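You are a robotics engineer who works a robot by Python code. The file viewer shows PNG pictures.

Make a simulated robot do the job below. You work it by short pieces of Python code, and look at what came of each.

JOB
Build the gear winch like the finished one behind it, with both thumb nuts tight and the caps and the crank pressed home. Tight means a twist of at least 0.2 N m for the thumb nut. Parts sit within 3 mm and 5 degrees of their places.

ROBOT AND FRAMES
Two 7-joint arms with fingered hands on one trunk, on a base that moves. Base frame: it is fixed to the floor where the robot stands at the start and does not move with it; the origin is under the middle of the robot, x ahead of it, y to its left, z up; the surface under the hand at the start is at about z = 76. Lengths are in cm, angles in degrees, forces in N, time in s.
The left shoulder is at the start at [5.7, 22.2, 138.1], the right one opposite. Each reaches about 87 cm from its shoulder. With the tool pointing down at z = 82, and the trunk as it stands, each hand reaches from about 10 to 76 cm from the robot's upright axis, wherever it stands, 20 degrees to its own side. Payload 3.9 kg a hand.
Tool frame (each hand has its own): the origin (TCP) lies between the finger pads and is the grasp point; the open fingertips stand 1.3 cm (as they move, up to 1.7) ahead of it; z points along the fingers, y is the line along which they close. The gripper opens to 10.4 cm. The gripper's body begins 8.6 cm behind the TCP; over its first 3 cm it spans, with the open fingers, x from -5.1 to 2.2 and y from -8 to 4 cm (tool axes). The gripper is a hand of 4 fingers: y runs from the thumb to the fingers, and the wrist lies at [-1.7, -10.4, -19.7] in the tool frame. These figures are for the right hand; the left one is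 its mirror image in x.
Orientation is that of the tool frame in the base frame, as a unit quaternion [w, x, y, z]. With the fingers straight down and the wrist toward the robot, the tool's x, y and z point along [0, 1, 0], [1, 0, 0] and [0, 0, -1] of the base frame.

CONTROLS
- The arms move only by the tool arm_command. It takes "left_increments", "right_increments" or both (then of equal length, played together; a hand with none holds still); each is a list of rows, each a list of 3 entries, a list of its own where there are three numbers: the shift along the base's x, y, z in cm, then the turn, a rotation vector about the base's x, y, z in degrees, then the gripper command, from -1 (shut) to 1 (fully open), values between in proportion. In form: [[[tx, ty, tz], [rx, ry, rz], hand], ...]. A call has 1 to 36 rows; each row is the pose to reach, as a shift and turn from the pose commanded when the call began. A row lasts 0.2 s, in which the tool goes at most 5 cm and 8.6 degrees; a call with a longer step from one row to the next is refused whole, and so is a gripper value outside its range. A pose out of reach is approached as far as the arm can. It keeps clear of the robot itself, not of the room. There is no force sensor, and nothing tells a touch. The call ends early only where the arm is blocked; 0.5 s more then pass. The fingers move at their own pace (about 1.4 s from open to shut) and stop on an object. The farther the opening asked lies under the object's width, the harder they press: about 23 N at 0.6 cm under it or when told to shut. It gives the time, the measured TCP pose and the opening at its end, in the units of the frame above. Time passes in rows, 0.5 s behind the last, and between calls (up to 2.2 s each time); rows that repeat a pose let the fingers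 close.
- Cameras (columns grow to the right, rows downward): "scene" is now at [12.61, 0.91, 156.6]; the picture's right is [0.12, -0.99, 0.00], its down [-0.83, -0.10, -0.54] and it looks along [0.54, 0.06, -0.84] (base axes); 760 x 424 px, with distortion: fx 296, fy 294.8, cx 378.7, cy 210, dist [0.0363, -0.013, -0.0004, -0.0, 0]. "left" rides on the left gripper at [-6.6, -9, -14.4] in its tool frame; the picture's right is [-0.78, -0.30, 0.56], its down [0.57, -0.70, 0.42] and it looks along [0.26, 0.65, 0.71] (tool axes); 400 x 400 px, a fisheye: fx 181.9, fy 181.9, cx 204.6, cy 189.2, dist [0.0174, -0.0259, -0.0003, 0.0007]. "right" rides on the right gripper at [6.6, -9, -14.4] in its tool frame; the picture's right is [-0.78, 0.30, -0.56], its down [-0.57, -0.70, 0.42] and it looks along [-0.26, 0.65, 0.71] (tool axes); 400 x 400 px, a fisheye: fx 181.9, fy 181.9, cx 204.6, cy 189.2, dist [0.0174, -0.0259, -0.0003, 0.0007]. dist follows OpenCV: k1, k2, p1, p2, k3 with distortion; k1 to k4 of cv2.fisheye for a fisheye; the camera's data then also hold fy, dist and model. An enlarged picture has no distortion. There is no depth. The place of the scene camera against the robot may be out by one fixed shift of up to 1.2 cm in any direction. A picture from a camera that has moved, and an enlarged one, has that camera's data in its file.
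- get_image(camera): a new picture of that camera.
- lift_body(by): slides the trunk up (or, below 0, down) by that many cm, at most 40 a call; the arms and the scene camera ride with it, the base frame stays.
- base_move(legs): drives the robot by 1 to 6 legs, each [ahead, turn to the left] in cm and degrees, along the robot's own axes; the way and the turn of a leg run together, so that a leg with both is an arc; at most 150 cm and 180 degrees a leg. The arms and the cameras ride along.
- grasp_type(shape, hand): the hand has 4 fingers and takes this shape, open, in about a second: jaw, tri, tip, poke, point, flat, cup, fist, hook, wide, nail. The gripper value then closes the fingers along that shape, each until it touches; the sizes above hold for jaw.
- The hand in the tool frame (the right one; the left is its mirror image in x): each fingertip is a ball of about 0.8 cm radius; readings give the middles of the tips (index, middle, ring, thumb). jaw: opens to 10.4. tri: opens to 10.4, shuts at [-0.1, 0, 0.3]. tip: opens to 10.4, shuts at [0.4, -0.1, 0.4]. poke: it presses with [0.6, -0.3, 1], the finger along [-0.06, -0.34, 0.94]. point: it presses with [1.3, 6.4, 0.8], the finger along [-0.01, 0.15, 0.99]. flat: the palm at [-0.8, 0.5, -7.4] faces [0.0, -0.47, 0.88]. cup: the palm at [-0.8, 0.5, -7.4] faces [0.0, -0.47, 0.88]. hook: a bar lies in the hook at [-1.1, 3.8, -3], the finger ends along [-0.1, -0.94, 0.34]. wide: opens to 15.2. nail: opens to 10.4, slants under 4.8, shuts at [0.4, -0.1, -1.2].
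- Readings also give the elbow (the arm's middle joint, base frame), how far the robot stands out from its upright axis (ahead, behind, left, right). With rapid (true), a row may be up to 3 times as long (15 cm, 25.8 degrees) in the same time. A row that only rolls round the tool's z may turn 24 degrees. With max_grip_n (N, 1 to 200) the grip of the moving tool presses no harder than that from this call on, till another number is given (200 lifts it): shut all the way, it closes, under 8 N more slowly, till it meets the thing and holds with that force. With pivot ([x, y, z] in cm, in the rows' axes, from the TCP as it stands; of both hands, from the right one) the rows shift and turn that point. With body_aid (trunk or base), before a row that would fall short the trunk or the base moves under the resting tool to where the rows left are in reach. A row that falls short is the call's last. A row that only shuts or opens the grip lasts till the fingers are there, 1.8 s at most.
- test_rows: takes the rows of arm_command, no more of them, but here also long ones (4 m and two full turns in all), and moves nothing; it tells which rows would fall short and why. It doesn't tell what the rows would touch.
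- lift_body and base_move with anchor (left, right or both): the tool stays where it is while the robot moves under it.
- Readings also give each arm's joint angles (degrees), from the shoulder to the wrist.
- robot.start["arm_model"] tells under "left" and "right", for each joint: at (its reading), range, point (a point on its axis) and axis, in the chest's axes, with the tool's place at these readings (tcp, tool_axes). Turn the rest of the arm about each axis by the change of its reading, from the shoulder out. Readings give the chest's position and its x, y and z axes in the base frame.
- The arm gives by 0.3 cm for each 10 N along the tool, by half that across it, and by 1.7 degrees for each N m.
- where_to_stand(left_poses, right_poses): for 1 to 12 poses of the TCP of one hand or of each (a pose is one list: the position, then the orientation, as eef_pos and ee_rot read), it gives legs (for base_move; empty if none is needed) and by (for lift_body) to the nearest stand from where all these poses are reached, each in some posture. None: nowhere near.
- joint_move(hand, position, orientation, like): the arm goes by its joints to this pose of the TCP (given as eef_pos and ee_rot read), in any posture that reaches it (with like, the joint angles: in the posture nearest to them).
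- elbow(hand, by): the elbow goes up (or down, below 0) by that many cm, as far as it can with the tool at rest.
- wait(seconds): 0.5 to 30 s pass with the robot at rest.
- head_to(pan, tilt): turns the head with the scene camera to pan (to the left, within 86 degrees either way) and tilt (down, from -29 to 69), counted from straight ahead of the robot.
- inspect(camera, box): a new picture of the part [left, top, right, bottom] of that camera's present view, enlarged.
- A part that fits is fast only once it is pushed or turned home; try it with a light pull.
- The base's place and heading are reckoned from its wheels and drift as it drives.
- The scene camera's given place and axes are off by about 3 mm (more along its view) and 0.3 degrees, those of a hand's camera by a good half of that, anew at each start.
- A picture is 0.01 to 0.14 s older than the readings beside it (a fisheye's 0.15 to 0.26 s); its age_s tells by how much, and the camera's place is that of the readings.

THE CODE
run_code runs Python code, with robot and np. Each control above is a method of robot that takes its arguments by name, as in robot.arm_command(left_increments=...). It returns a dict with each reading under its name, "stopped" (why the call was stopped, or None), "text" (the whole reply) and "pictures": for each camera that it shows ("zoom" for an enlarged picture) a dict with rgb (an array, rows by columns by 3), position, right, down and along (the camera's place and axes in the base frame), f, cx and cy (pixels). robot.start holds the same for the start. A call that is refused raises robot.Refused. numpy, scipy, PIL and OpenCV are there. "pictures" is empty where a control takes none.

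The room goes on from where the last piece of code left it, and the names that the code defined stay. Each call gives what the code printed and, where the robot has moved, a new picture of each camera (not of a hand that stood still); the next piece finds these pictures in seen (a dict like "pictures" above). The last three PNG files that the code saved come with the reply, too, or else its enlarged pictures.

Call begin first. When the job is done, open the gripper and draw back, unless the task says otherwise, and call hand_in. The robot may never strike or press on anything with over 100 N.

Request:
begin()

```text
The code runs in /workdir/runs/start0.
clock: 0.0
left_eef_pos: [37.19, 37.43, 106.02]
left_ee_rot: [0.0, 0.707, 0.707, 0.0]
left_opening: 10.34
left_shape: jaw
left_fingertips: [[-1.24, 5.87, 0.25], [1.14, 6.04, 0.42], [3.41, 6.01, -0.03], [0.06, -5.96, 0.19]]
left_joint angles: [-38.4, 43.5, 12.4, 143.0, 34.4, -63.9, 19.4]
left_elbow: [-7.87, 41.48, 121.2]
right_eef_pos: [59.56, -10.96, 102.86]
right_ee_rot: [0.0, 0.707, 0.707, 0.001]
right_opening: 10.35
right_shape: jaw
right_fingertips: [[1.17, 5.86, 0.36], [-1.05, 6.0, 0.37], [-3.49, 5.89, -0.06], [-0.04, -5.99, 0.04]]
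right_joint angles: [30.0, 36.3, -46.9, 104.9, 16.0, -75.1, 57.8]
right_elbow: [23.71, -36.32, 118.01]
trunk travel left (down, up): [-83.0, 11.0]
robot x, y, heading: [-0.31, 0.12, -0.0]
stands out: [67.3, 23.5, 49.1, 43.8]
chest position: [-0.03, -0.01, 137.63]
chest axes: [[1.0, 0.0, -0.0001], [0.0, 1.0, -0.0001], [0.0001, 0.0001, 1.0]]
head pan, tilt: [6.7, 57.0]
at 0 s; pictures: scene, right, left
```

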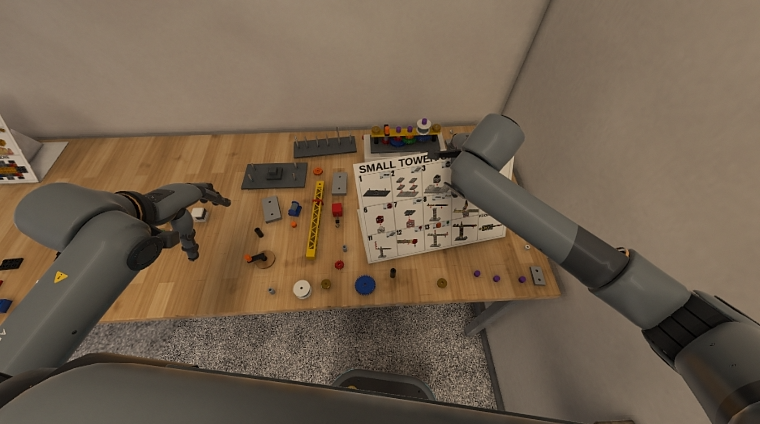

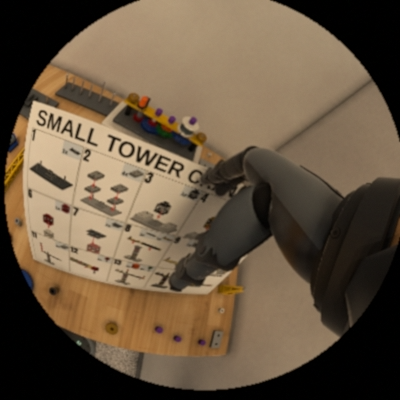

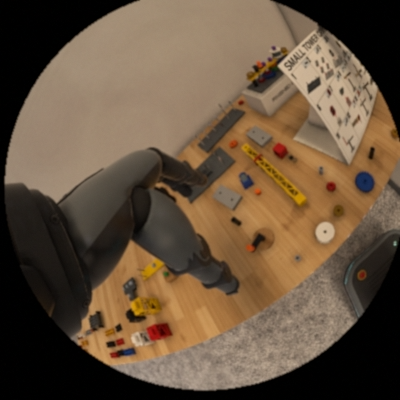

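```python
from PIL import Image
import cv2
print(robot.start.keys())
print(robot.start['arm_model'])
def save(p,name):
    Image.fromarray(p['rgb']).save(name)
r=robot.inspect(camera='scene',box=[350,100,470,170]); print(r['text']); save(r['pictures']['zoom'],'a.png')
print({k:v for k,v in r['pictures']['zoom'].items() if k!='rgb'})
r=robot.inspect(camera='scene',box=[230,120,370,220]); save(r['pictures']['zoom'],'b.png')
r=robot.inspect(camera='scene',box=[230,210,410,310]); save(r['pictures']['zoom'],'c.png')
```

```text
dict_keys(['stopped', 'text', 'clock', 'left_eef_pos', 'left_ee_rot', 'left_opening', 'left_shape', 'left_fingertips', 'left_joint angles', 'left_elbow', 'right_eef_pos', 'right_ee_rot', 'right_opening', 'right_shape', 'right_fingertips', 'right_joint angles', 'right_elbow', 'trunk travel left (down, up)', 'robot x, y, heading', 'stands out', 'chest position', 'chest axes', 'head pan, tilt', 'pictures', 'arm_model'])
{'left': {'at': [-38.43, 43.5, 12.43, 142.95, 34.35, -63.92, 19.36], 'range': [[-66.0, 170.0], [-23.0, 147.0], [-147.0, 147.0], [2.0, 144.0], [-164.0, 164.0], [-115.0, 115.0], [-172.0, 172.0]], 'point': [[6.98, 15.34, 0.01], [5.71, 22.16, 0.43], [0.87, 27.64, -4.25], [-7.95, 41.43, -16.52], [3.28, 40.12, -16.83], [26.73, 39.03, -11.92], [30.04, 39.03, -16.31]], 'axis': [[0.0, -0.9553, -0.2956], [0.7835, 0.1837, -0.5937], [0.5571, -0.631, 0.5399], [-0.1004, -0.6965, -0.7105], [-0.9413, 0.2978, -0.159], [-0.2648, -0.9434, -0.1997], [-0.602, -0.0001, 0.7985]], 'slides': [False, False, False, False, False, False, False], 'tcp': [37.17, 37.35, -31.57], 'tool_axes': [[0.0, 1.0, 0.0002], [1.0, 0.0, 0.0002], [0.0002, 0.0002, -1.0]]}, 'right': {'at': [30.01, 36.31, -46.94, 104.93, 15.95, -75.06, 57.84], 'range': [[-66.0, 170.0], [-23.0, 147.0], [-147.0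, 147.0], [2.0, 144.0], [-164.0, 164.0], [-115.0, 115.0], [-172.0, 172.0]], 'point': [[6.98, -15.36, 0.01], [8.01, -22.23, 0.27], [12.11, -27.04, -5.67], [23.8, -36.19, -19.76], [31.87, -28.32, -20.66], [49.13, -12.62, -15.12], [52.44, -12.62, -19.52]], 'axis': [[0.0, -0.9554, 0.2955], [-0.8659, -0.1478, -0.478], [0.4727, -0.5546, -0.6848], [0.5207, -0.4512, 0.7248], [0.5652, 0.8185, 0.1035], [0.6765, -0.5316, 0.5097], [0.6019, 0.0002, -0.7986]], 'slides': [False, False, False, False, False, False, False], 'tcp': [59.58, -10.94, -34.78], 'tool_axes': [[-0.0008, 1.0, -0.0003], [1.0, 0.0008, 0.0001], [0.0001, -0.0003, -1.0]]}}
6.03 times; it has an f, cx and cy of its own
{'position': array([ 12.61,   0.91, 156.6 ]), 'right': array([ 1.172e-01, -9.931e-01,  1.000e-04]), 'down': array([-0.8332, -0.0984, -0.5441]), 'along': array([ 0.5404,  0.0637, -0.839 ]), 'f': 1786.2, 'cx': 192.1, 'cy': 662.7, 'age_s': 0.015}
at 0 s; pictures: a.png, b.png, c.png
```

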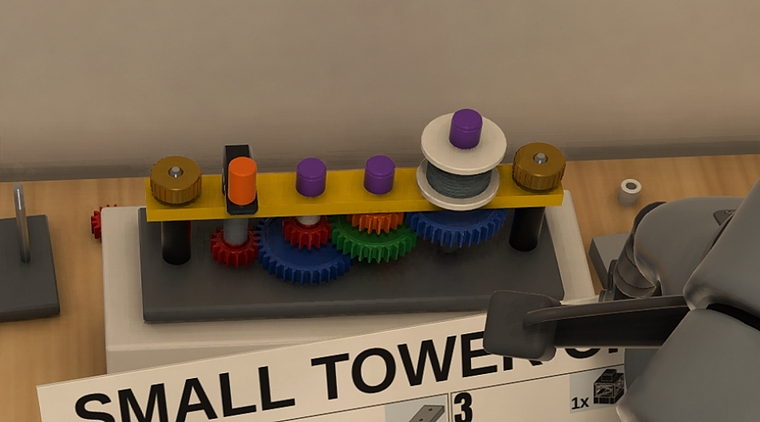

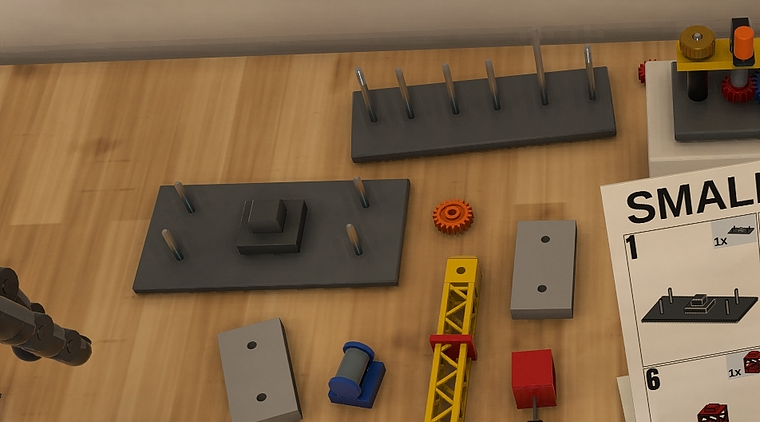

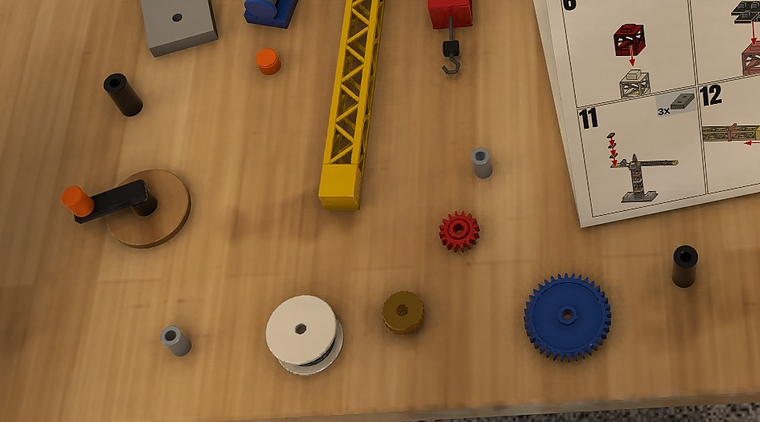

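```python
r=robot.inspect(camera='scene',box=[420,200,580,310]); save(r['pictures']['zoom'],'a.png')
r=robot.inspect(camera='scene',box=[0,100,240,330]); save(r['pictures']['zoom'],'b.png')
r=robot.inspect(camera='right',box=[100,80,260,240]); save(r['pictures']['zoom'],'c.png')
```

```text
at 0 s; pictures: a.png, b.png, c.png
```

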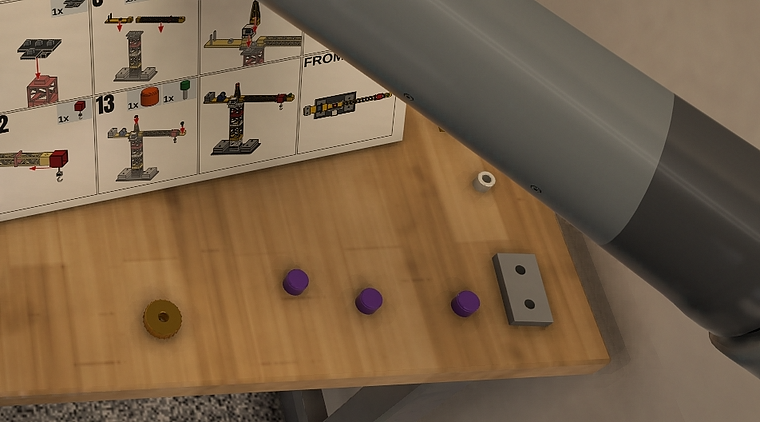

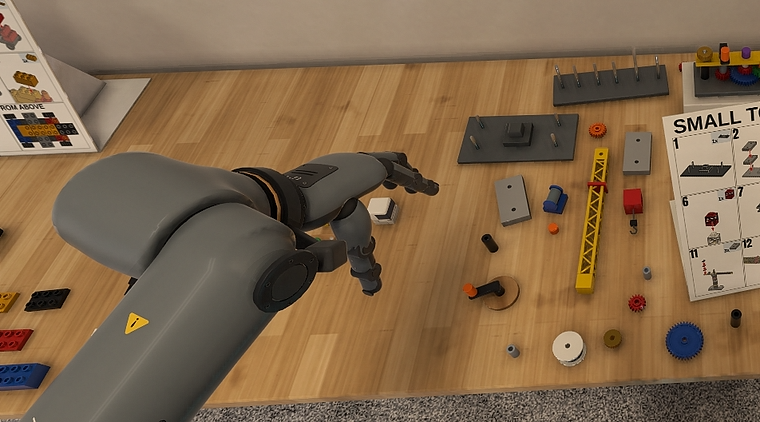

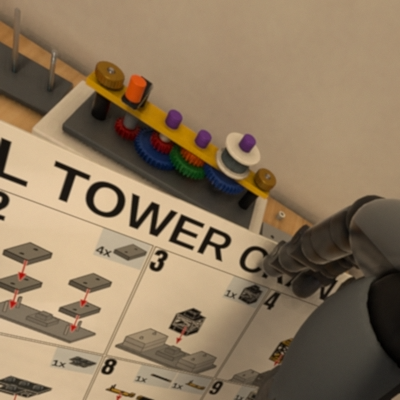

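```python
import numpy as np, math, time
from scipy.spatial.transform import Rotation as Rot
np.set_printoptions(precision=2,suppress=True,linewidth=160)
def ray(p,u,v):
    if 'dist' in p and p['dist'] is not None and np.any(p['dist']):
        K=np.array([[p.get('fx',p['f']),0,p['cx']],[0,p.get('fy',p['f']),p['cy']],[0,0,1.]])
        pt=np.array([[[u,v]]],float)
        if len(p['dist'])==4: x,y=cv2.fisheye.undistortPoints(pt,K,np.array(p['dist'],float))[0,0]
        else: x,y=cv2.undistortPoints(pt,K,np.array(p['dist'],float))[0,0]
    else:
        x=(u-p['cx'])/p['f']; y=(v-p['cy'])/p['f']
    d=x*np.array(p['right'])+y*np.array(p['down'])+np.array(p['along'])
    return np.array(p['position'],float), d/np.linalg.norm(d)
def onz(p,u,v,z):
    o,d=ray(p,u,v); return o+d*(z-o[2])/d[2]
def proj(p,P):
    P=np.atleast_2d(np.array(P,float))-np.array(p['position'])
    c=np.stack([P@np.array(p['right']),P@np.array(p['down']),P@np.array(p['along'])],1)
    if 'dist' in p and p['dist'] is not None and np.any(p['dist']):
        K=np.array([[p.get('fx',p['f']),0,p['cx']],[0,p.get('fy',p['f']),p['cy']],[0,0,1.]])
        if len(p['dist'])==4: o=cv2.fisheye.projectPoints(c[None].astype(float),np.zeros(3),np.zeros(3),K,np.array(p['dist'],float))[0][0]
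        else: o=cv2.projectPoints(c,np.zeros(3),np.zeros(3),K,np.array(p['dist'],float))[0][:,0]
    else:
        o=np.stack([p['cx']+p['f']*c[:,0]/c[:,2],p['cy']+p['f']*c[:,1]/c[:,2]],1)
    return o[0] if len(o)==1 else o
def tri(obs):
    A=np.zeros((3,3));b=np.zeros(3);R=[]
    for p,u,v in obs:
        o,d=ray(p,u,v);M=np.eye(3)-np.outer(d,d);A+=M;b+=M@o;R.append((o,M))
    X=np.linalg.solve(A,b)
    return X,[round(float(np.linalg.norm(M@(X-o))),2) for o,M in R]
S0=robot.start['pictures']['scene']
print({k:v for k,v in S0.items() if k!='rgb'})
print({k:v for k,v in robot.start['pictures']['left'].items() if k!='rgb'})
for n,(u,v) in dict(baseFL=(293,156),baseFR=(357,152),baseBL=(294,141),baseBR=(355,137),orange=(318,171),blue=(365,285),drum=(302,291),nut1=(326,285),red=(339,265),nut2=(442,284),cap1=(477,274),cap2=(496,279),cap3=(521,279),edge1=(200,316),edge2=(560,298),back=(200,136),sheetBL=(369,264),sheetBR=(506,238),crank=(262,260)).items():
    print(n,onz(S0,u,v,76))
```

```text
{'position': array([ 12.61,   0.91, 156.6 ]), 'right': array([ 0.12, -0.99,  0.  ]), 'down': array([-0.83, -0.1 , -0.54]), 'along': array([ 0.54,  0.06, -0.84]), 'f': 296.0, 'cx': 378.7, 'cy': 210.0, 'fy': 294.8, 'dist': array([ 0.04, -0.01, -0.  , -0.  ,  0.  ]), 'model': 'radial', 'age_s': 0.015}
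{'position': array([ 28.13,  30.93, 120.51]), 'right': array([-0.3 , -0.78, -0.56]), 'down': array([-0.7 ,  0.57, -0.43]), 'along': array([ 0.65,  0.26, -0.71]), 'f': 181.9, 'cx': 204.6, 'cy': 189.2, 'fy': 181.9, 'dist': array([ 0.02, -0.03, -0.  ,  0.  ]), 'model': 'fisheye', 'age_s': 0.193}
baseFL [84.36 41.   76.  ]
baseFR [89.17 18.05 76.  ]
baseBL [91.93 42.71 76.  ]
baseBR [96.89 20.05 76.  ]
orange [78.42 30.31 76.  ]
blue [39.29  7.89 76.  ]
drum [35.64 24.81 76.  ]
nut1 [38.04 18.65 76.  ]
red [44.28 16.2  76.  ]
nut2 [ 42.11 -13.35  76.  ]
cap1 [ 46.24 -23.16  76.  ]
cap2 [ 45.4  -28.31  76.  ]
cap3 [ 46.25 -35.19  76.  ]
edge1 [26.28 49.33 76.  ]
edge2 [ 42.1 -44.7  76. ]
back [90.07 78.71 76.  ]
sheetBL [45.59  7.63 76.  ]
sheetBR [ 58.94 -32.58  76.  ]
crank [43.26 38.69 76.  ]
at 0 s; pictures: none, as the robot has not moved
```

```python
ST=dict(robot.start)
GR={'left':1.0,'right':1.0}
def upd(r):
    for k,v in r.items():
        if k not in('pictures','text'): ST[k]=v
    if r.get('stopped'): print('STOPPED:',r['stopped'])
    return r
def q2R(q): return Rot.from_quat([q[1],q[2],q[3],q[0]])
def R2q(R):
    q=R.as_quat(); return [float(q[3]),float(q[0]),float(q[1]),float(q[2])]
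def pos(h): return np.array(ST[h+'_eef_pos'],float)
def rot(h): return q2R(ST[h+'_ee_rot'])
DOWN=Rot.from_matrix(np.array([[0,1,0],[1,0,0],[0,0,-1.]]).T)
def Rz(a): return Rot.from_euler('z',a,degrees=True)
def Ry(a): return Rot.from_euler('y',a,degrees=True)
def Rx(a): return Rot.from_euler('x',a,degrees=True)
def mkrows(dp,dr,g,step=3.0,astep=7.0,nmin=1,ease=False):
    n=max(nmin,int(math.ceil(np.linalg.norm(dp)/step)),int(math.ceil(np.linalg.norm(dr)/astep)))
    return [[[float(x) for x in dp*(i+1)/n],[float(x) for x in dr*(i+1)/n],float(g)] for i in range(n)]
def rel(h,dp=(0,0,0),dr=(0,0,0),g=None,step=3.0,astep=7.0,hold=0,nmin=1,**kw):
    if g is None: g=GR[h]
    GR[h]=g
    dp=np.array(dp,float);dr=np.array(dr,float)
    n=max(nmin,int(math.ceil(np.linalg.norm(dp)/step)),int(math.ceil(np.linalg.norm(dr)/astep)))
    k=int(math.ceil((n+hold)/36))
    for j in range(k):
        rows=mkrows(dp/k,dr/k,g,step,astep,int(math.ceil(nmin/k)))
        if j==k-1: rows+= [rows[-1]]*min(hold,36-len(rows))
        r=upd(robot.arm_command(**{h+'_increments':rows},**kw))
        if r.get('stopped'): break
    return r
def goto(h,p=None,R=None,g=None,**kw):
    dp=np.zeros(3) if p is None else np.array(p,float)-pos(h)
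    dr=np.zeros(3) if R is None else (R*rot(h).inv()).as_rotvec(degrees=True)
    return rel(h,dp,dr,g,**kw)
def test(h,p=None,R=None):
    dp=np.zeros(3) if p is None else np.array(p,float)-pos(h)
    dr=np.zeros(3) if R is None else (R*rot(h).inv()).as_rotvec(degrees=True)
    n=max(1,int(np.linalg.norm(dp)/5)+1,int(np.linalg.norm(dr)/8)+1); n=min(n,36)
    rows=[[[float(x) for x in dp*(i+1)/n],[float(x) for x in dr*(i+1)/n],GR[h]] for i in range(n)]
    return robot.test_rows(**{h+'_increments':rows})['text']
def show(h):
    print(h,pos(h),np.round(ST[h+'_ee_rot'],3),'open',ST[h+'_opening'],'J',ST[h+'_joint angles'],'elbow',ST[h+'_elbow'])
print(test('right',[40,-30,112]))
r=goto('right',pos('right')+[0,0,9]);print(r['text'])
```

```text
right hand would fall short: row 6 (row 6: the arm would meet the robot's body; short by 1.5 cm and 0.0 degrees; another posture of the arm reaches the last pose; with body_aid the robot looks for a place from which the rows are in reach)
right fingertips at the last pose, as now bent (base frame): [[45.9, -28.8, 111.7], [46.0, -31.1, 111.6], [45.9, -33.5, 112.0], [34.0, -30.0, 111.9]]
clock: 1.1
left_eef_pos: [37.19, 37.44, 106.0]
left_ee_rot: [0.0, 0.707, 0.707, 0.0]
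left_opening: 10.34
left_shape: jaw
left_fingertips: [[-1.24, 5.87, 0.25], [1.14, 6.04, 0.42], [3.41, 6.01, -0.03], [0.06, -5.96, 0.19]]
left_joint angles: [-38.4, 43.5, 12.4, 142.9, 34.4, -63.9, 19.4]
left_elbow: [-7.87, 41.48, 121.2]
right_eef_pos: [59.6, -10.84, 111.71]
right_ee_rot: [0.001, 0.707, 0.707, 0.0]
right_opening: 10.38
right_shape: jaw
right_fingertips: [[1.17, 5.86, 0.36], [-1.05, 6.0, 0.37], [-3.52, 6.05, -0.01], [-0.04, -5.99, 0.04]]
right_joint angles: [35.2, 37.3, -40.7, 112.2, 22.9, -86.7, 55.3]
right_elbow: [26.24, -36.46, 120.16]
right joints allow a turn about the tool's z of: [50.0, -220.0]
trunk travel left (down, up): [-83.0, 11.0]
robot x, y, heading: [-0.31, 0.12, -0.0]
stands out: [67.3, 23.5, 49.1, 43.9]
chest position: [-0.05, -0.0, 137.63]
chest axes: [[1.0, 0.0, 0.0], [0.0, 1.0, -0.0001], [0.0, 0.0001, 1.0]]
head pan, tilt: [6.7, 57.0]
at 1 s; pictures: scene, right
```

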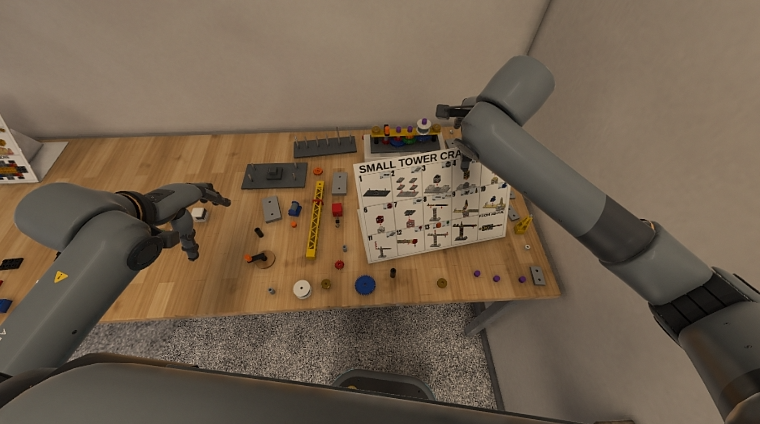

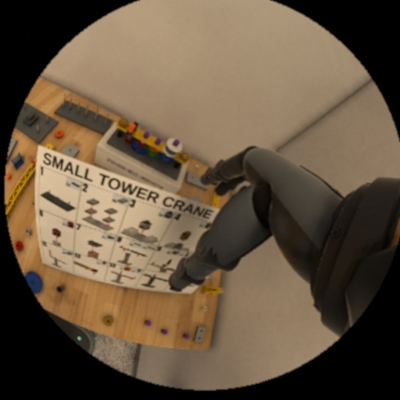

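```python
print(tri([(seen['scene'],353,163),(seen['right'],40,147),(robot.start['pictures']['right'],33,101),(robot.start['pictures']['left'],277,64)]))
print(tri([(seen['scene'],424,120),(seen['right'],175,142),(robot.start['pictures']['right'],194,122)]))
r=robot.inspect(camera='right',box=[90,100,230,240]); save(r['pictures']['zoom'],'a.png')
r=robot.inspect(camera='scene',box=[440,170,570,260]); save(r['pictures']['zoom'],'b.png')
```

```text
(array([ 59.53,  12.77, 102.88]), [0.31, 0.18, 0.29, 0.2])
(array([87.74, -4.02, 93.62]), [0.63, 0.5, 0.31])
at 1 s; pictures: a.png, b.png
```

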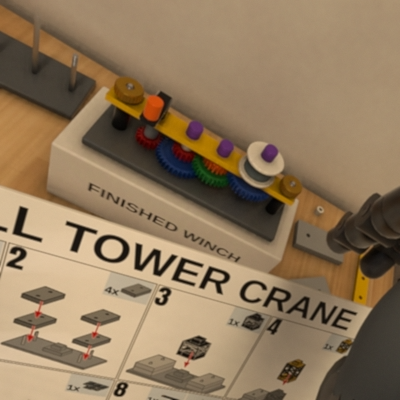

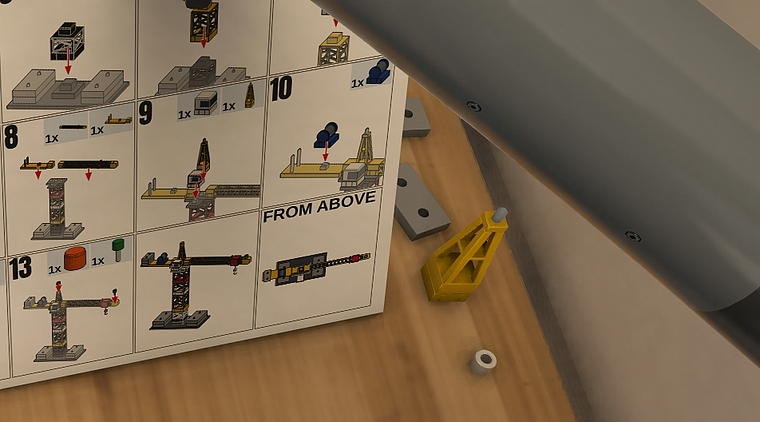

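```python
print(test('right',[78,-18,116]))
r=goto('right',[60,-11,116]); r=goto('right',[78,-18,116]);show('right')
r=robot.inspect(camera='right',box=[60,130,260,330]); save(r['pictures']['zoom'],'a.png')
```

```text
every row is in reach
right fingertips at the last pose, as now bent (base frame): [[83.9, -16.9, 115.9], [84.0, -19.2, 115.8], [84.0, -21.6, 116.2], [72.0, -18.1, 116.1]]
right [ 78.19 -18.3  116.03] [0.   0.71 0.71 0.  ] open 10.38 J [60.8, 30.0, -37.8, 62.4, 37.5, -69.4, 32.6] elbow [34.83, -29.79, 128.78]
at 4 s; pictures: scene, right, a.png
```

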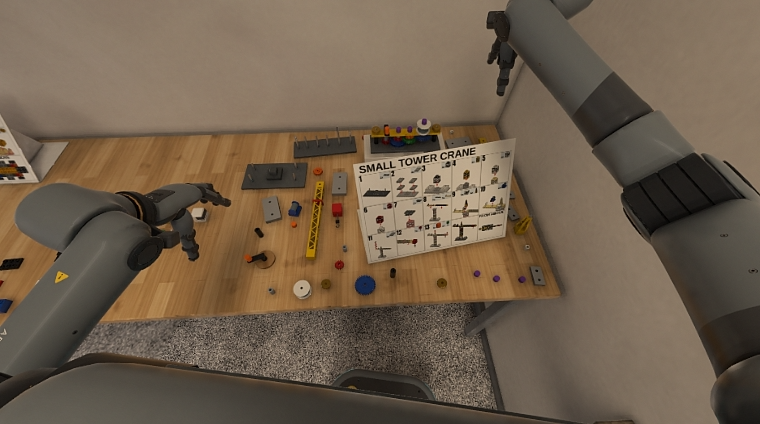

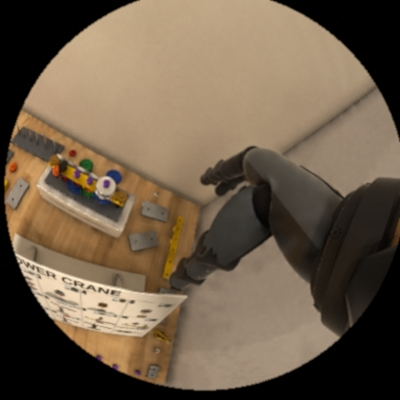

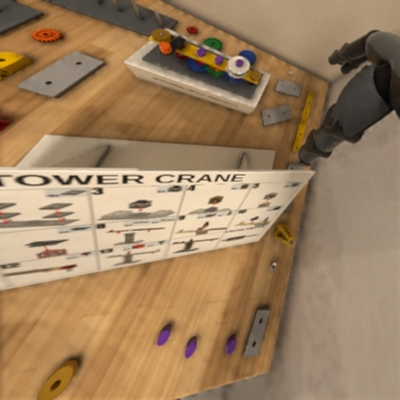

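```python
r=robot.inspect(camera='right',box=[40,135,135,230]); save(r['pictures']['zoom'],'a.png')
r=robot.inspect(camera='right',box=[110,180,210,300]); save(r['pictures']['zoom'],'b.png')
r=robot.inspect(camera='scene',box=[420,110,540,177]); save(r['pictures']['zoom'],'c.png')
P=seen['right']
for n,(u,v) in dict(red=(73,153),green=(87,165),blue=(115,177),white=(155,194),br1=(181,217),br2=(167,276),corner=(200,204)).items(): print(n,onz(P,u,v,76.5))
```

```text
red [96.18 16.33 76.5 ]
green [96.05  9.28 76.5 ]
blue [98.9  -0.92 76.5 ]
white [102.68 -15.4   76.5 ]
br1 [100.92 -27.43  76.5 ]
br2 [ 80.1  -31.31  76.5 ]
corner [110.53 -32.14  76.5 ]
at 4 s; pictures: a.png, b.png, c.png
```

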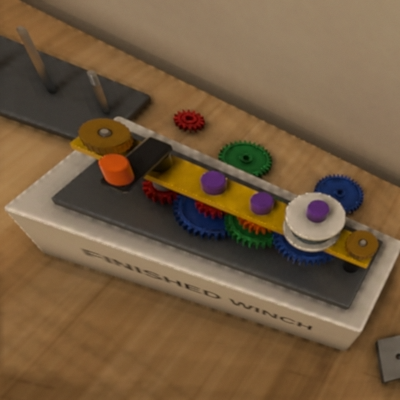

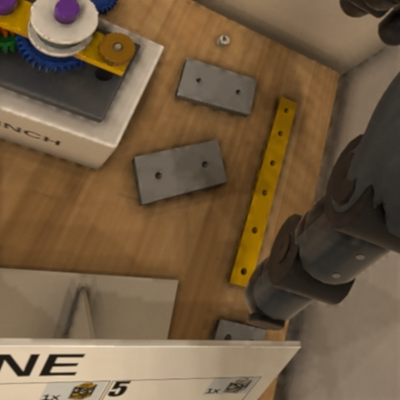

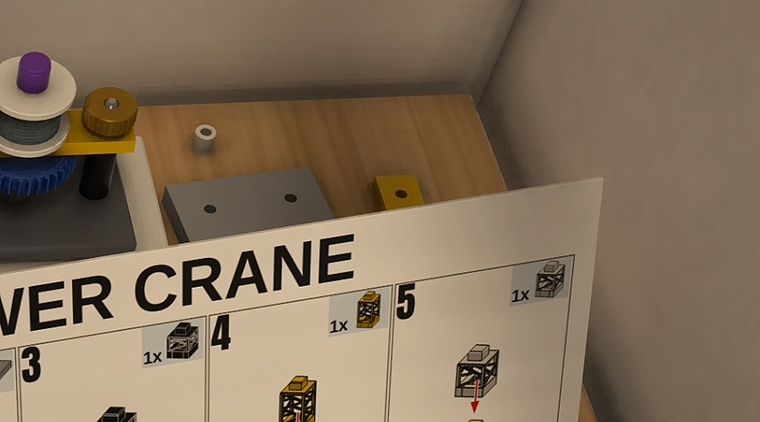

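```python
import datetime; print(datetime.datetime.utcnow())
PICS={'r_over':seen['right'],'s1':seen['scene']}
r=upd(robot.head_to(pan=0,tilt=69)); print(r['pictures'].keys())
P=r['pictures']['scene']; save(P,'a.png'); PICS['s2']=P
r=upd(robot.head_to(pan=-50,tilt=55)); P=r['pictures']['scene']; save(P,'b.png'); PICS['s3']=P
r=upd(robot.head_to(pan=50,tilt=50)); P=r['pictures']['scene']; save(P,'c.png'); PICS['s4']=P
```

```text
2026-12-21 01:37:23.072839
dict_keys([])
Traceback (most recent call last):
  File "code8", line 5, in <module>
    P=r['pictures']['scene']; save(P,'a.png'); PICS['s2']=P
      ~~~~~~~~~~~~~^^^^^^^^^
KeyError: 'scene'
at 5 s; pictures: scene
```

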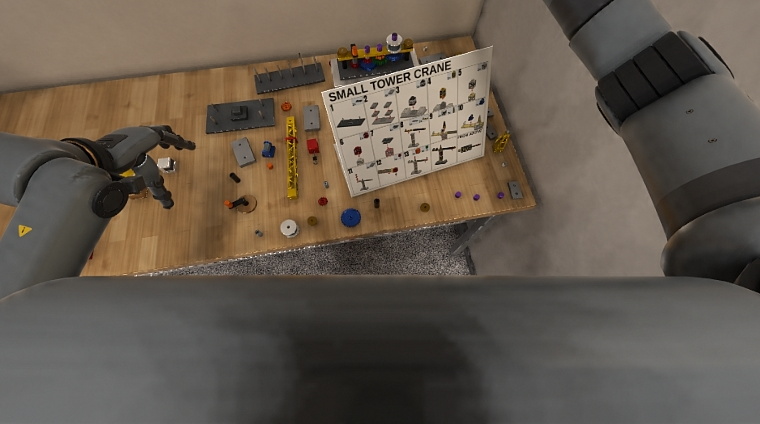

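```python
def img(cam='scene'): 
    r=robot.get_image(camera=cam); return r['pictures'][cam]
def zoom(cam,box,name=None):
    p=robot.inspect(camera=cam,box=[int(b) for b in box])['pictures']['zoom']
    if name: save(p,name)
    return p
r=upd(robot.head_to(pan=-55,tilt=50)); P=img(); save(P,'b.png'); PICS['s3']=P
r=upd(robot.head_to(pan=55,tilt=50)); P=img(); save(P,'c.png'); PICS['s4']=P
r=upd(robot.head_to(pan=8,tilt=52))
q=R2q(Rz(9.7)*DOWN)
for p in ([96,16,77.5],[99,-1,77.5],[102.7,-15.4,77.5],[90,-29,77.5],[88,30,80]):
    print(p,robot.where_to_stand(right_poses=[p+q])['text'])
    print(p,robot.where_to_stand(left_poses=[p+q])['text'])
```

```text
[96, 16, 77.5] legs: [[0.0, 36.9], [37.5, 0.0], [0.0, -36.9]]
by: -30.0
[96, 16, 77.5] legs: [[30.0, 0.0]]
by: -30.0
[99, -1, 77.5] legs: [[0.0, 26.6], [33.54, 0.0], [0.0, -26.6]]
by: -30.0
[99, -1, 77.5] legs: [[0.0, -11.3], [38.24, 0.0], [0.0, 11.3]]
by: -30.0
[102.7, -15.4, 77.5] legs: [[0.0, -11.3], [38.24, 0.0], [0.0, 11.3]]
by: -30.0
[102.7, -15.4, 77.5] legs: [[0.0, -18.4], [23.72, 0.0], [0.0, -41.6]]
by: -30.0
[90, -29, 77.5] legs: [[22.5, 0.0]]
by: -30.0
[90, -29, 77.5] legs: [[0.0, -14.0], [30.92, 0.0], [0.0, -16.0]]
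by: -30.0
[88, 30, 80] legs: [[0.0, 36.9], [37.5, 0.0], [0.0, -36.9]]
by: -20.0
[88, 30, 80] legs: [[30.0, 0.0]]
by: -10.0
at 11 s; pictures: scene, b.png, c.png
```

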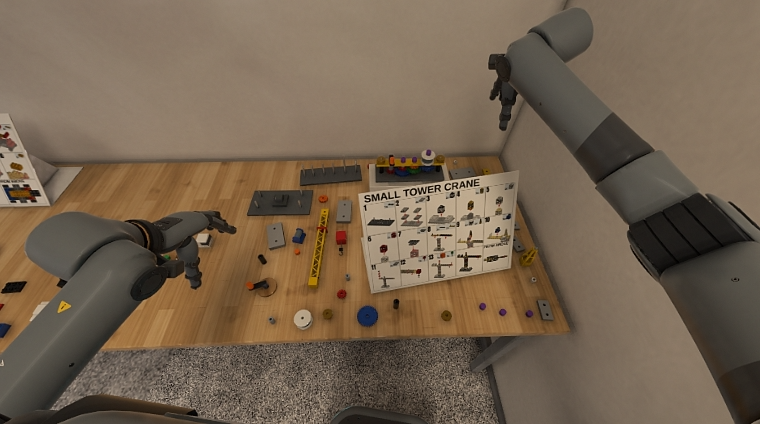

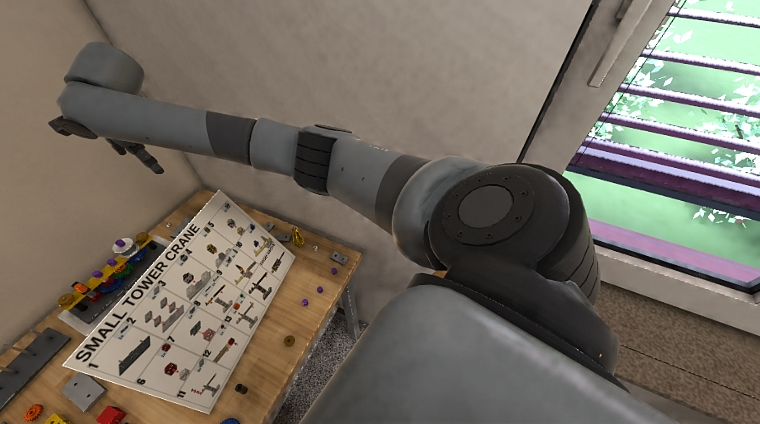

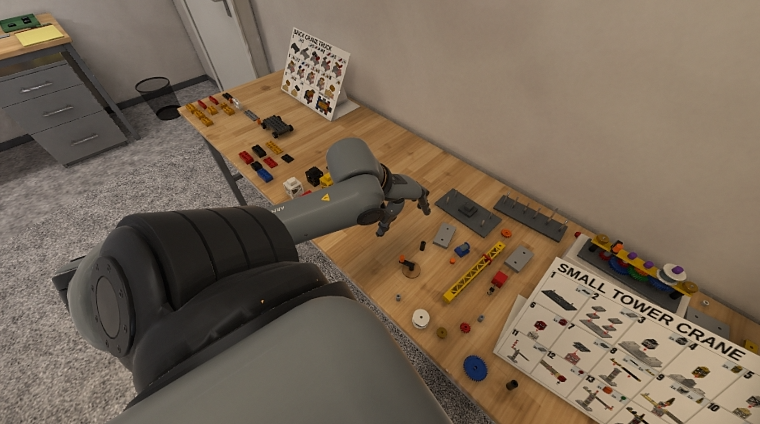

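```python
Rt=Rz(-110)*DOWN
print(test('left',[40,30,106],Rt))
Rt2=Ry(35)*Rz(-70)*DOWN
print(test('left',[40,30,106],Rt2))
print(test('left',[45,25,106],Ry(50)*DOWN))
```

```text
every row is in reach
left fingertips at the last pose, as now bent (base frame): [[36.8, 24.8, 105.8], [39.0, 23.9, 105.7], [41.2, 23.1, 106.1], [42.0, 35.6, 106.0]]
every row is in reach
left fingertips at the last pose, as now bent (base frame): [[40.5, 24.0, 105.4], [42.3, 24.7, 104.0], [44.4, 25.5, 103.0], [38.2, 35.6, 107.2]]
every row is in reach
left fingertips at the last pose, as now bent (base frame): [[48.5, 23.7, 101.4], [48.5, 26.0, 101.3], [48.8, 28.4, 101.5], [41.1, 24.9, 110.6]]
at 11 s; pictures: scene
```

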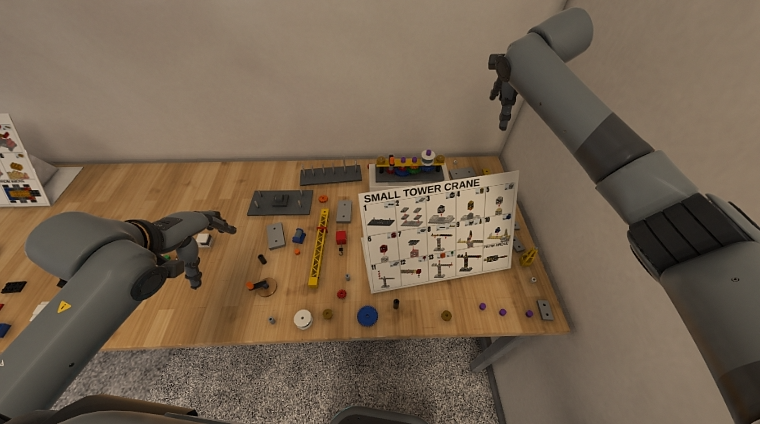

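```python
r=goto('left',[38,35,106],Rz(-120)*DOWN);show('left'); print(ST['stands out'])
P=img('left');PICS['l_back']=P
Image.fromarray(P['rgb']).resize((900,900),Image.LANCZOS).save('a.png')
```

```text
left [ 37.97  34.93 106.1 ] [ 0.    0.96 -0.26  0.  ] open 10.34 J [0.1, 67.9, -2.5, 112.9, 106.1, -99.8, -92.6] elbow [9.96, 49.08, 126.61]
[86.0, 23.5, 56.5, 38.0]
at 15 s; pictures: scene, left, a.png
```

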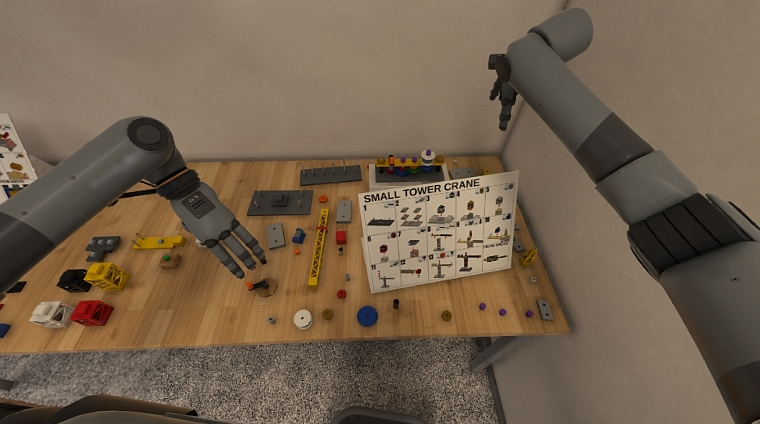

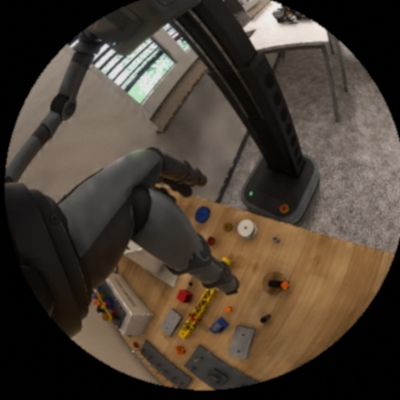

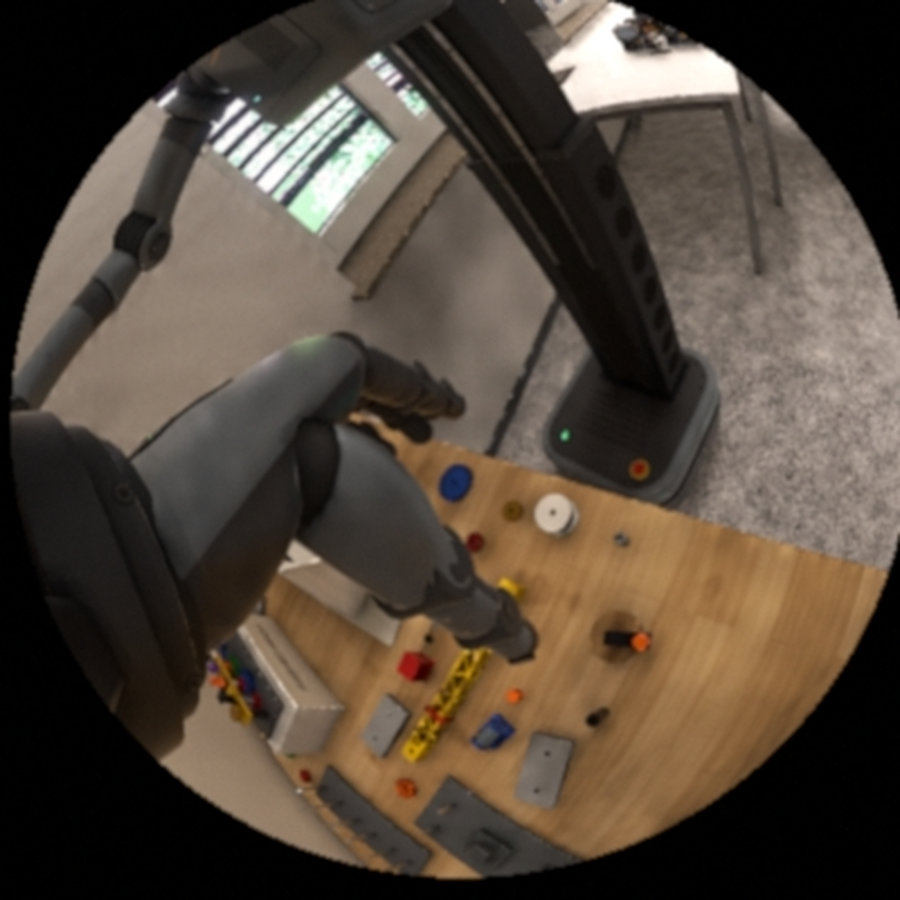

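```python
P=PICS['l_back']
def overlay(P,polys,name,scale=2.25):
    im=cv2.resize(P['rgb'],None,fx=scale,fy=scale,interpolation=cv2.INTER_CUBIC).copy()
    for pts,col in polys:
        pts=np.array(pts,float)
        if len(pts)==1:
            uv=(proj(P,pts[0])+.5)*scale-.5; cv2.drawMarker(im,(int(round(uv[0])),int(round(uv[1]))),col,cv2.MARKER_CROSS,9,1); continue
        for a,b in zip(pts[:-1],pts[1:]):
            seg=np.linspace(a,b,12); uv=(proj(P,seg)+.5)*scale-.5
            cv2.polylines(im,[np.round(uv*8).astype(np.int32)],False,col,1,cv2.LINE_AA,3)
    Image.fromarray(im).save(name)
def ony(p,u,v,y):
    o,d=ray(p,u,v); return o+d*(y-o[1])/d[1]
for n,(u,v) in dict(colbotmid=(638,388),colmid=(540,250),coltop=(420,35),chestbot=(330,85),chestfrontlow=(270,115), basefront=(595,485)).items(): print(n,ony(P,u/2.25,v/2.25,0))
Z=zoom('left',[60,0,240,120],'b.png')
overlay(P,[([[0,0,0],[0,0,140]],(255,0,0)),([[-10,0,76],[40,0,76]],(0,255,0)),([[-10,0,110],[20,0,110]],(0,255,0)),([[-10,0,120],[20,0,120]],(0,255,255)),([[10,0,60],[10,0,140]],(255,255,0))],'a.png')
```

```text
colbotmid [-8.62  0.   20.32]
colmid [-2.19  0.   79.28]
coltop [ -8.95   0.   119.88]
chestbot [  7.81   0.   121.58]
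chestfrontlow [ 15.96   0.   123.75]
basefront [20.92  0.   15.79]
at 15 s; pictures: b.png, a.png
```

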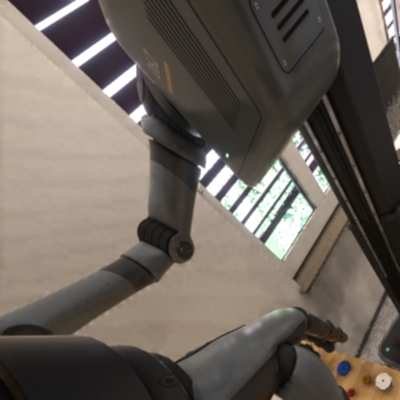

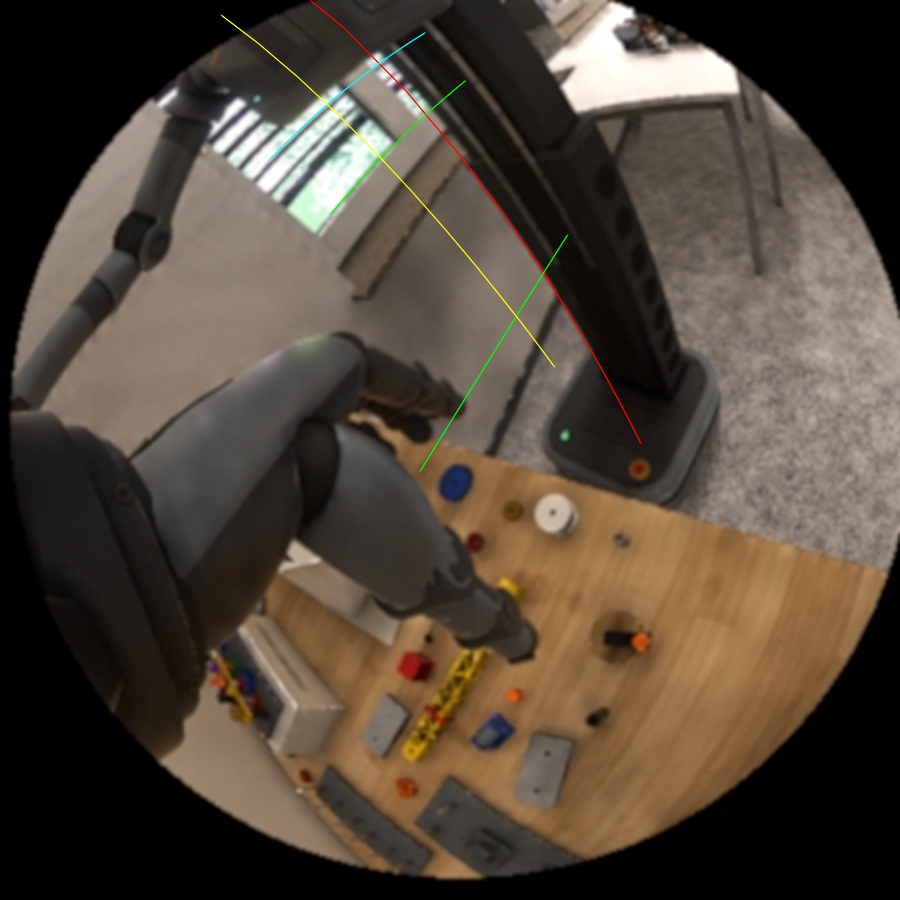

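```python
AM=robot.start['arm_model']
from scipy.optimize import least_squares
def rodr(a,t):
    K=np.array([[0,-a[2],a[1]],[a[2],0,-a[0]],[-a[1],a[0],0]]); return np.eye(3)+math.sin(t)*K+(1-math.cos(t))*K@K
for h in AM:
    AM[h]['ax']=[np.array(a)/np.linalg.norm(a) for a in AM[h]['axis']]; AM[h]['pt']=[np.array(a,float) for a in AM[h]['point']]
def fk(h,q):
    m=AM[h];R=np.eye(3);t=np.zeros(3);pts=[];axs=[]
    for i in range(7):
        pts.append(R@m['pt'][i]+t);axs.append(R@m['ax'][i])
        Ri=rodr(m['ax'][i],math.radians(q[i]-m['at'][i])); ti=m['pt'][i]-Ri@m['pt'][i]
        t=R@ti+t;R=R@Ri
    return R@np.array(m['tcp'])+t, R@np.array(m['tool_axes']).T, np.array(pts), np.array(axs)
def chest():
    return np.array(ST['chest position'],float), np.array(ST['chest axes'],float).T
for h in('left','right'):
    c,C=chest();p,R,pts,axs=fk(h,ST[h+'_joint angles']);print(h,C@p+c,pos(h),(Rot.from_matrix(C@R)*rot(h).inv()).as_rotvec(degrees=True),C@pts[3]+c,ST[h+'_elbow'])
    print(np.linalg.norm(np.diff(pts,axis=0),axis=1))
r=goto('left',[40,35,110],DOWN);show('left')
r=goto('right',[56,-14,116]);show('right');print(ST['stands out'])
```

```text
left [ 38.08  34.81 106.18] [ 37.97  34.93 106.1 ] [-0.02 -0.06  0.02] [ 10.04  49.   126.84] [9.96, 49.08, 126.61]
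[ 6.95  8.68 20.46 11.31 23.98  5.5 ]
right [ 78.29 -18.14 116.18] [ 78.33 -18.2  116.05] [-0.04  0.04  0.08] [ 34.97 -29.97 128.87] [34.83, -29.79, 128.78]
[ 6.95  8.67 20.47 11.31 23.98  5.51]
left [ 40.09  34.85 109.94] [0.   0.71 0.71 0.  ] open 10.34 J [-51.1, 80.9, 21.6, 144.0, 39.0, -47.7, 51.6] elbow [-2.35, 50.21, 136.85]
right [ 55.76 -13.85 116.03] [0.   0.71 0.71 0.  ] open 10.38 J [31.5, 43.1, -34.4, 124.1, 27.3, -93.1, 54.9] elbow [24.11, -39.07, 120.72]
[63.5, 23.5, 57.4, 46.9]
at 21 s; pictures: scene, right, left
```

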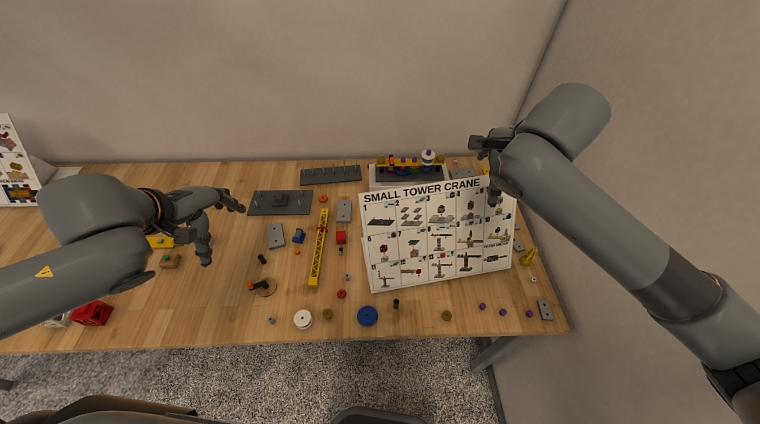

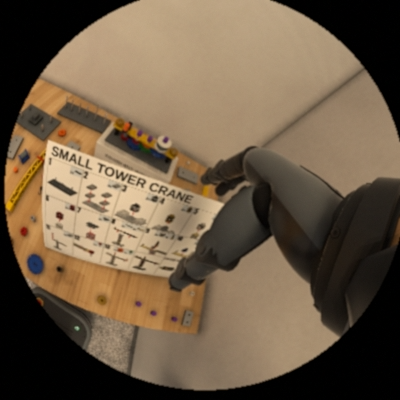

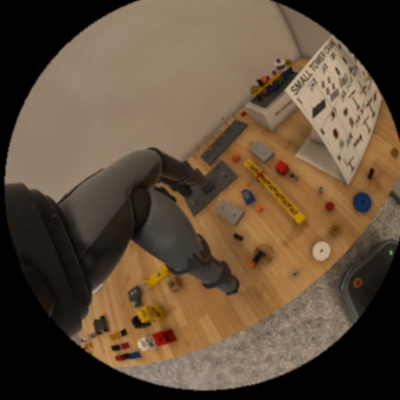

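```python
PICS['s5']=img()
PICS['z5_model']=zoom('scene',[350,135,476,205])
PICS['z5_plate']=zoom('scene',[270,140,396,210])
P=PICS['s5']
a=onz(P,30,352,76);b=onz(P,560,332,76);print(a,b,np.degrees(np.arctan2(b[0]-a[0],a[1]-b[1])))
r=upd(robot.base_move(legs=[[0,50],[26,0],[0,-40.5]]));print(r['text'])
r=upd(robot.head_to(pan=-5,tilt=52))
```

```text
[19.41 89.49 76.  ] [ 42.38 -42.41  76.  ] 9.877686435173379
clock: 27.5
left_eef_pos: [50.03, 60.93, 110.04]
left_ee_rot: [-0.001, 0.642, 0.766, -0.002]
left_opening: 10.34
left_shape: jaw
left_fingertips: [[-1.24, 5.87, 0.25], [1.14, 6.04, 0.42], [3.41, 6.01, -0.03], [0.06, -5.96, 0.19]]
left_joint angles: [-50.8, 81.0, 20.7, 143.8, 38.4, -47.4, 52.1]
left_elbow: [6.31, 68.66, 136.83]
right_eef_pos: [73.67, 15.54, 115.79]
right_ee_rot: [0.001, 0.645, 0.764, 0.0]
right_opening: 10.38
right_shape: jaw
right_fingertips: [[1.17, 5.86, 0.36], [-1.05, 6.0, 0.37], [-3.52, 6.05, -0.01], [-0.04, -5.99, 0.04]]
right_joint angles: [31.9, 43.6, -34.9, 124.1, 27.7, -92.8, 55.4]
right_elbow: [46.74, -15.13, 121.02]
trunk travel left (down, up): [-83.0, 11.0]
robot x, y, heading: [16.55, 19.73, 9.8]
stands out: [63.5, 23.6, 57.4, 47.1]
chest position: [16.54, 19.76, 137.7]
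chest axes: [[0.9858, 0.1681, -0.0003], [-0.1681, 0.9858, 0.0002], [0.0003, -0.0002, 1.0]]
head pan, tilt: [7.9, 52.1]
at 29 s; pictures: scene, right, left, 051_zoom.png, 052_zoom.png
```

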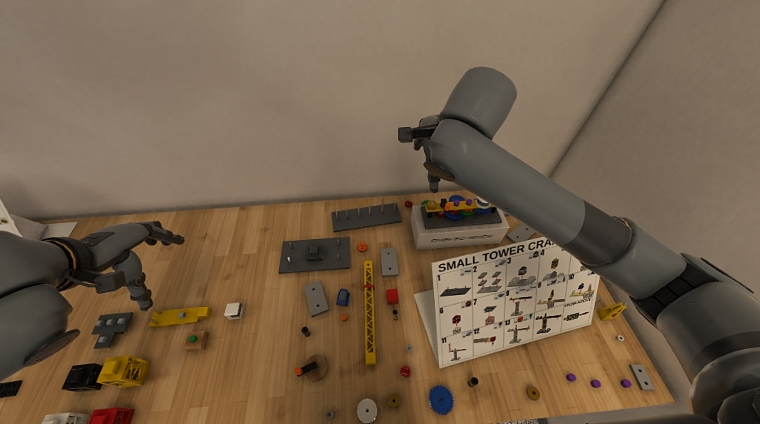

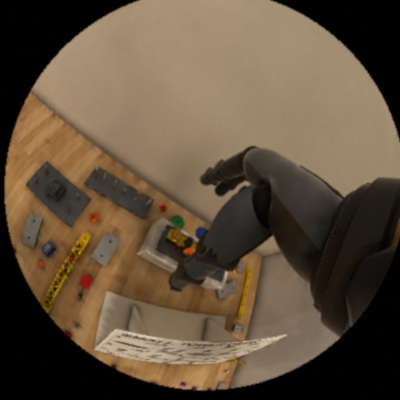

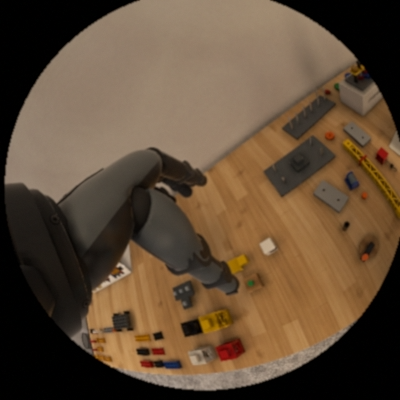

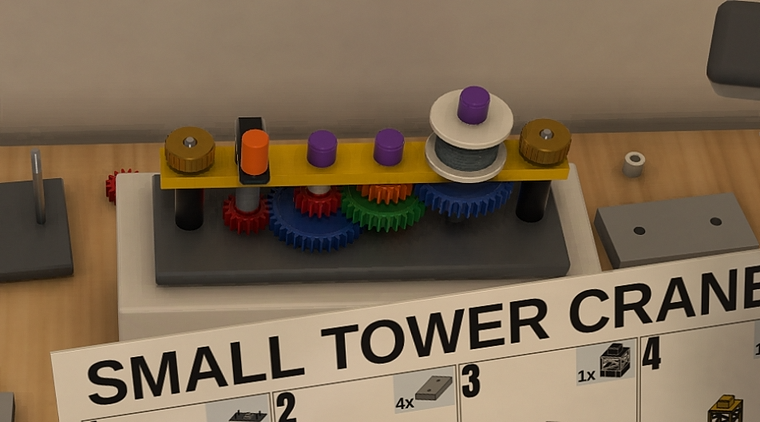

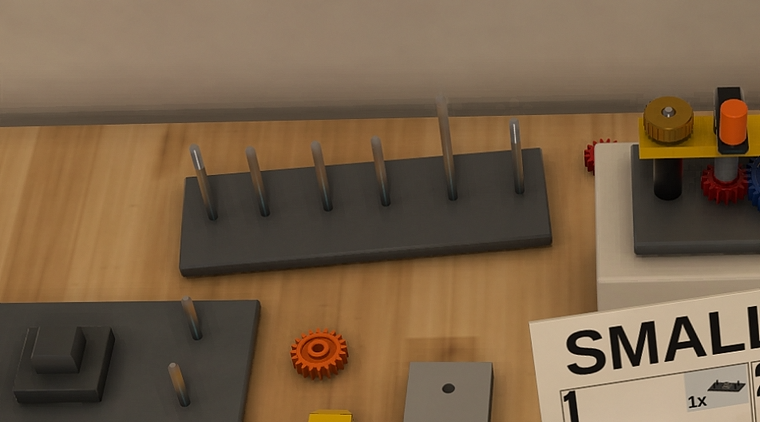

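```python
TH=9.8
RT=Rz(TH)
def W(p): return RT.apply(np.array(p,float))
def T(p): return RT.inv().apply(np.array(p,float))
def ori(yaw=0,pitch=0,roll=0):
    # yaw about vertical (table frame), pitch>0: fingers lean forward (along tool +y), roll about tool y
    return RT*Rz(yaw)*Ry(-pitch)*Rx(roll)*DOWN
def showT(h):
    c=T(pos(h)); e=(RT.inv()*rot(h)*DOWN.inv()).as_euler('ZYX',degrees=True)
    print(h,'T',c,'ypr',np.array([e[0],-e[1],e[2]]),'open',ST[h+'_opening'],'J',ST[h+'_joint angles'],'elbowT',T(ST[h+'_elbow']),'chestT',T(ST['chest position']))
print(test('right',W([72,-22,120]),ori()))
r=goto('right',W([72,-22,120]),ori());showT('right');showT('left')
PICS['s6']=P=img()
PICS['z6_model']=zoom('scene',[400,178,526,248],'a.png')
PICS['z6_plate']=zoom('scene',[305,185,431,255],'b.png')
```

```text
every row is in reach
right fingertips at the last pose, as now bent (base frame): [[80.3, -7.3, 119.8], [80.8, -9.5, 119.7], [81.3, -11.9, 120.1], [68.8, -10.5, 120.0]]
right T [ 71.95 -22.08 120.32] ypr [0.18 0.01 0.16] open 10.38 J [3.7, 60.3, 9.0, 124.4, 53.5, -83.2, 26.4] elbowT [ 31.09 -30.98 123.89] chestT [ 19.62  16.63 137.7 ]
left T [ 59.64  51.49 110.07] ypr [ 0.27 -0.25 -0.06] open 10.34 J [-50.8, 81.0, 20.8, 143.8, 38.4, -47.4, 52.1] elbowT [ 17.9   66.58 136.83] chestT [ 19.62  16.63 137.7 ]
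at 31 s; pictures: scene, right, a.png, b.png
```

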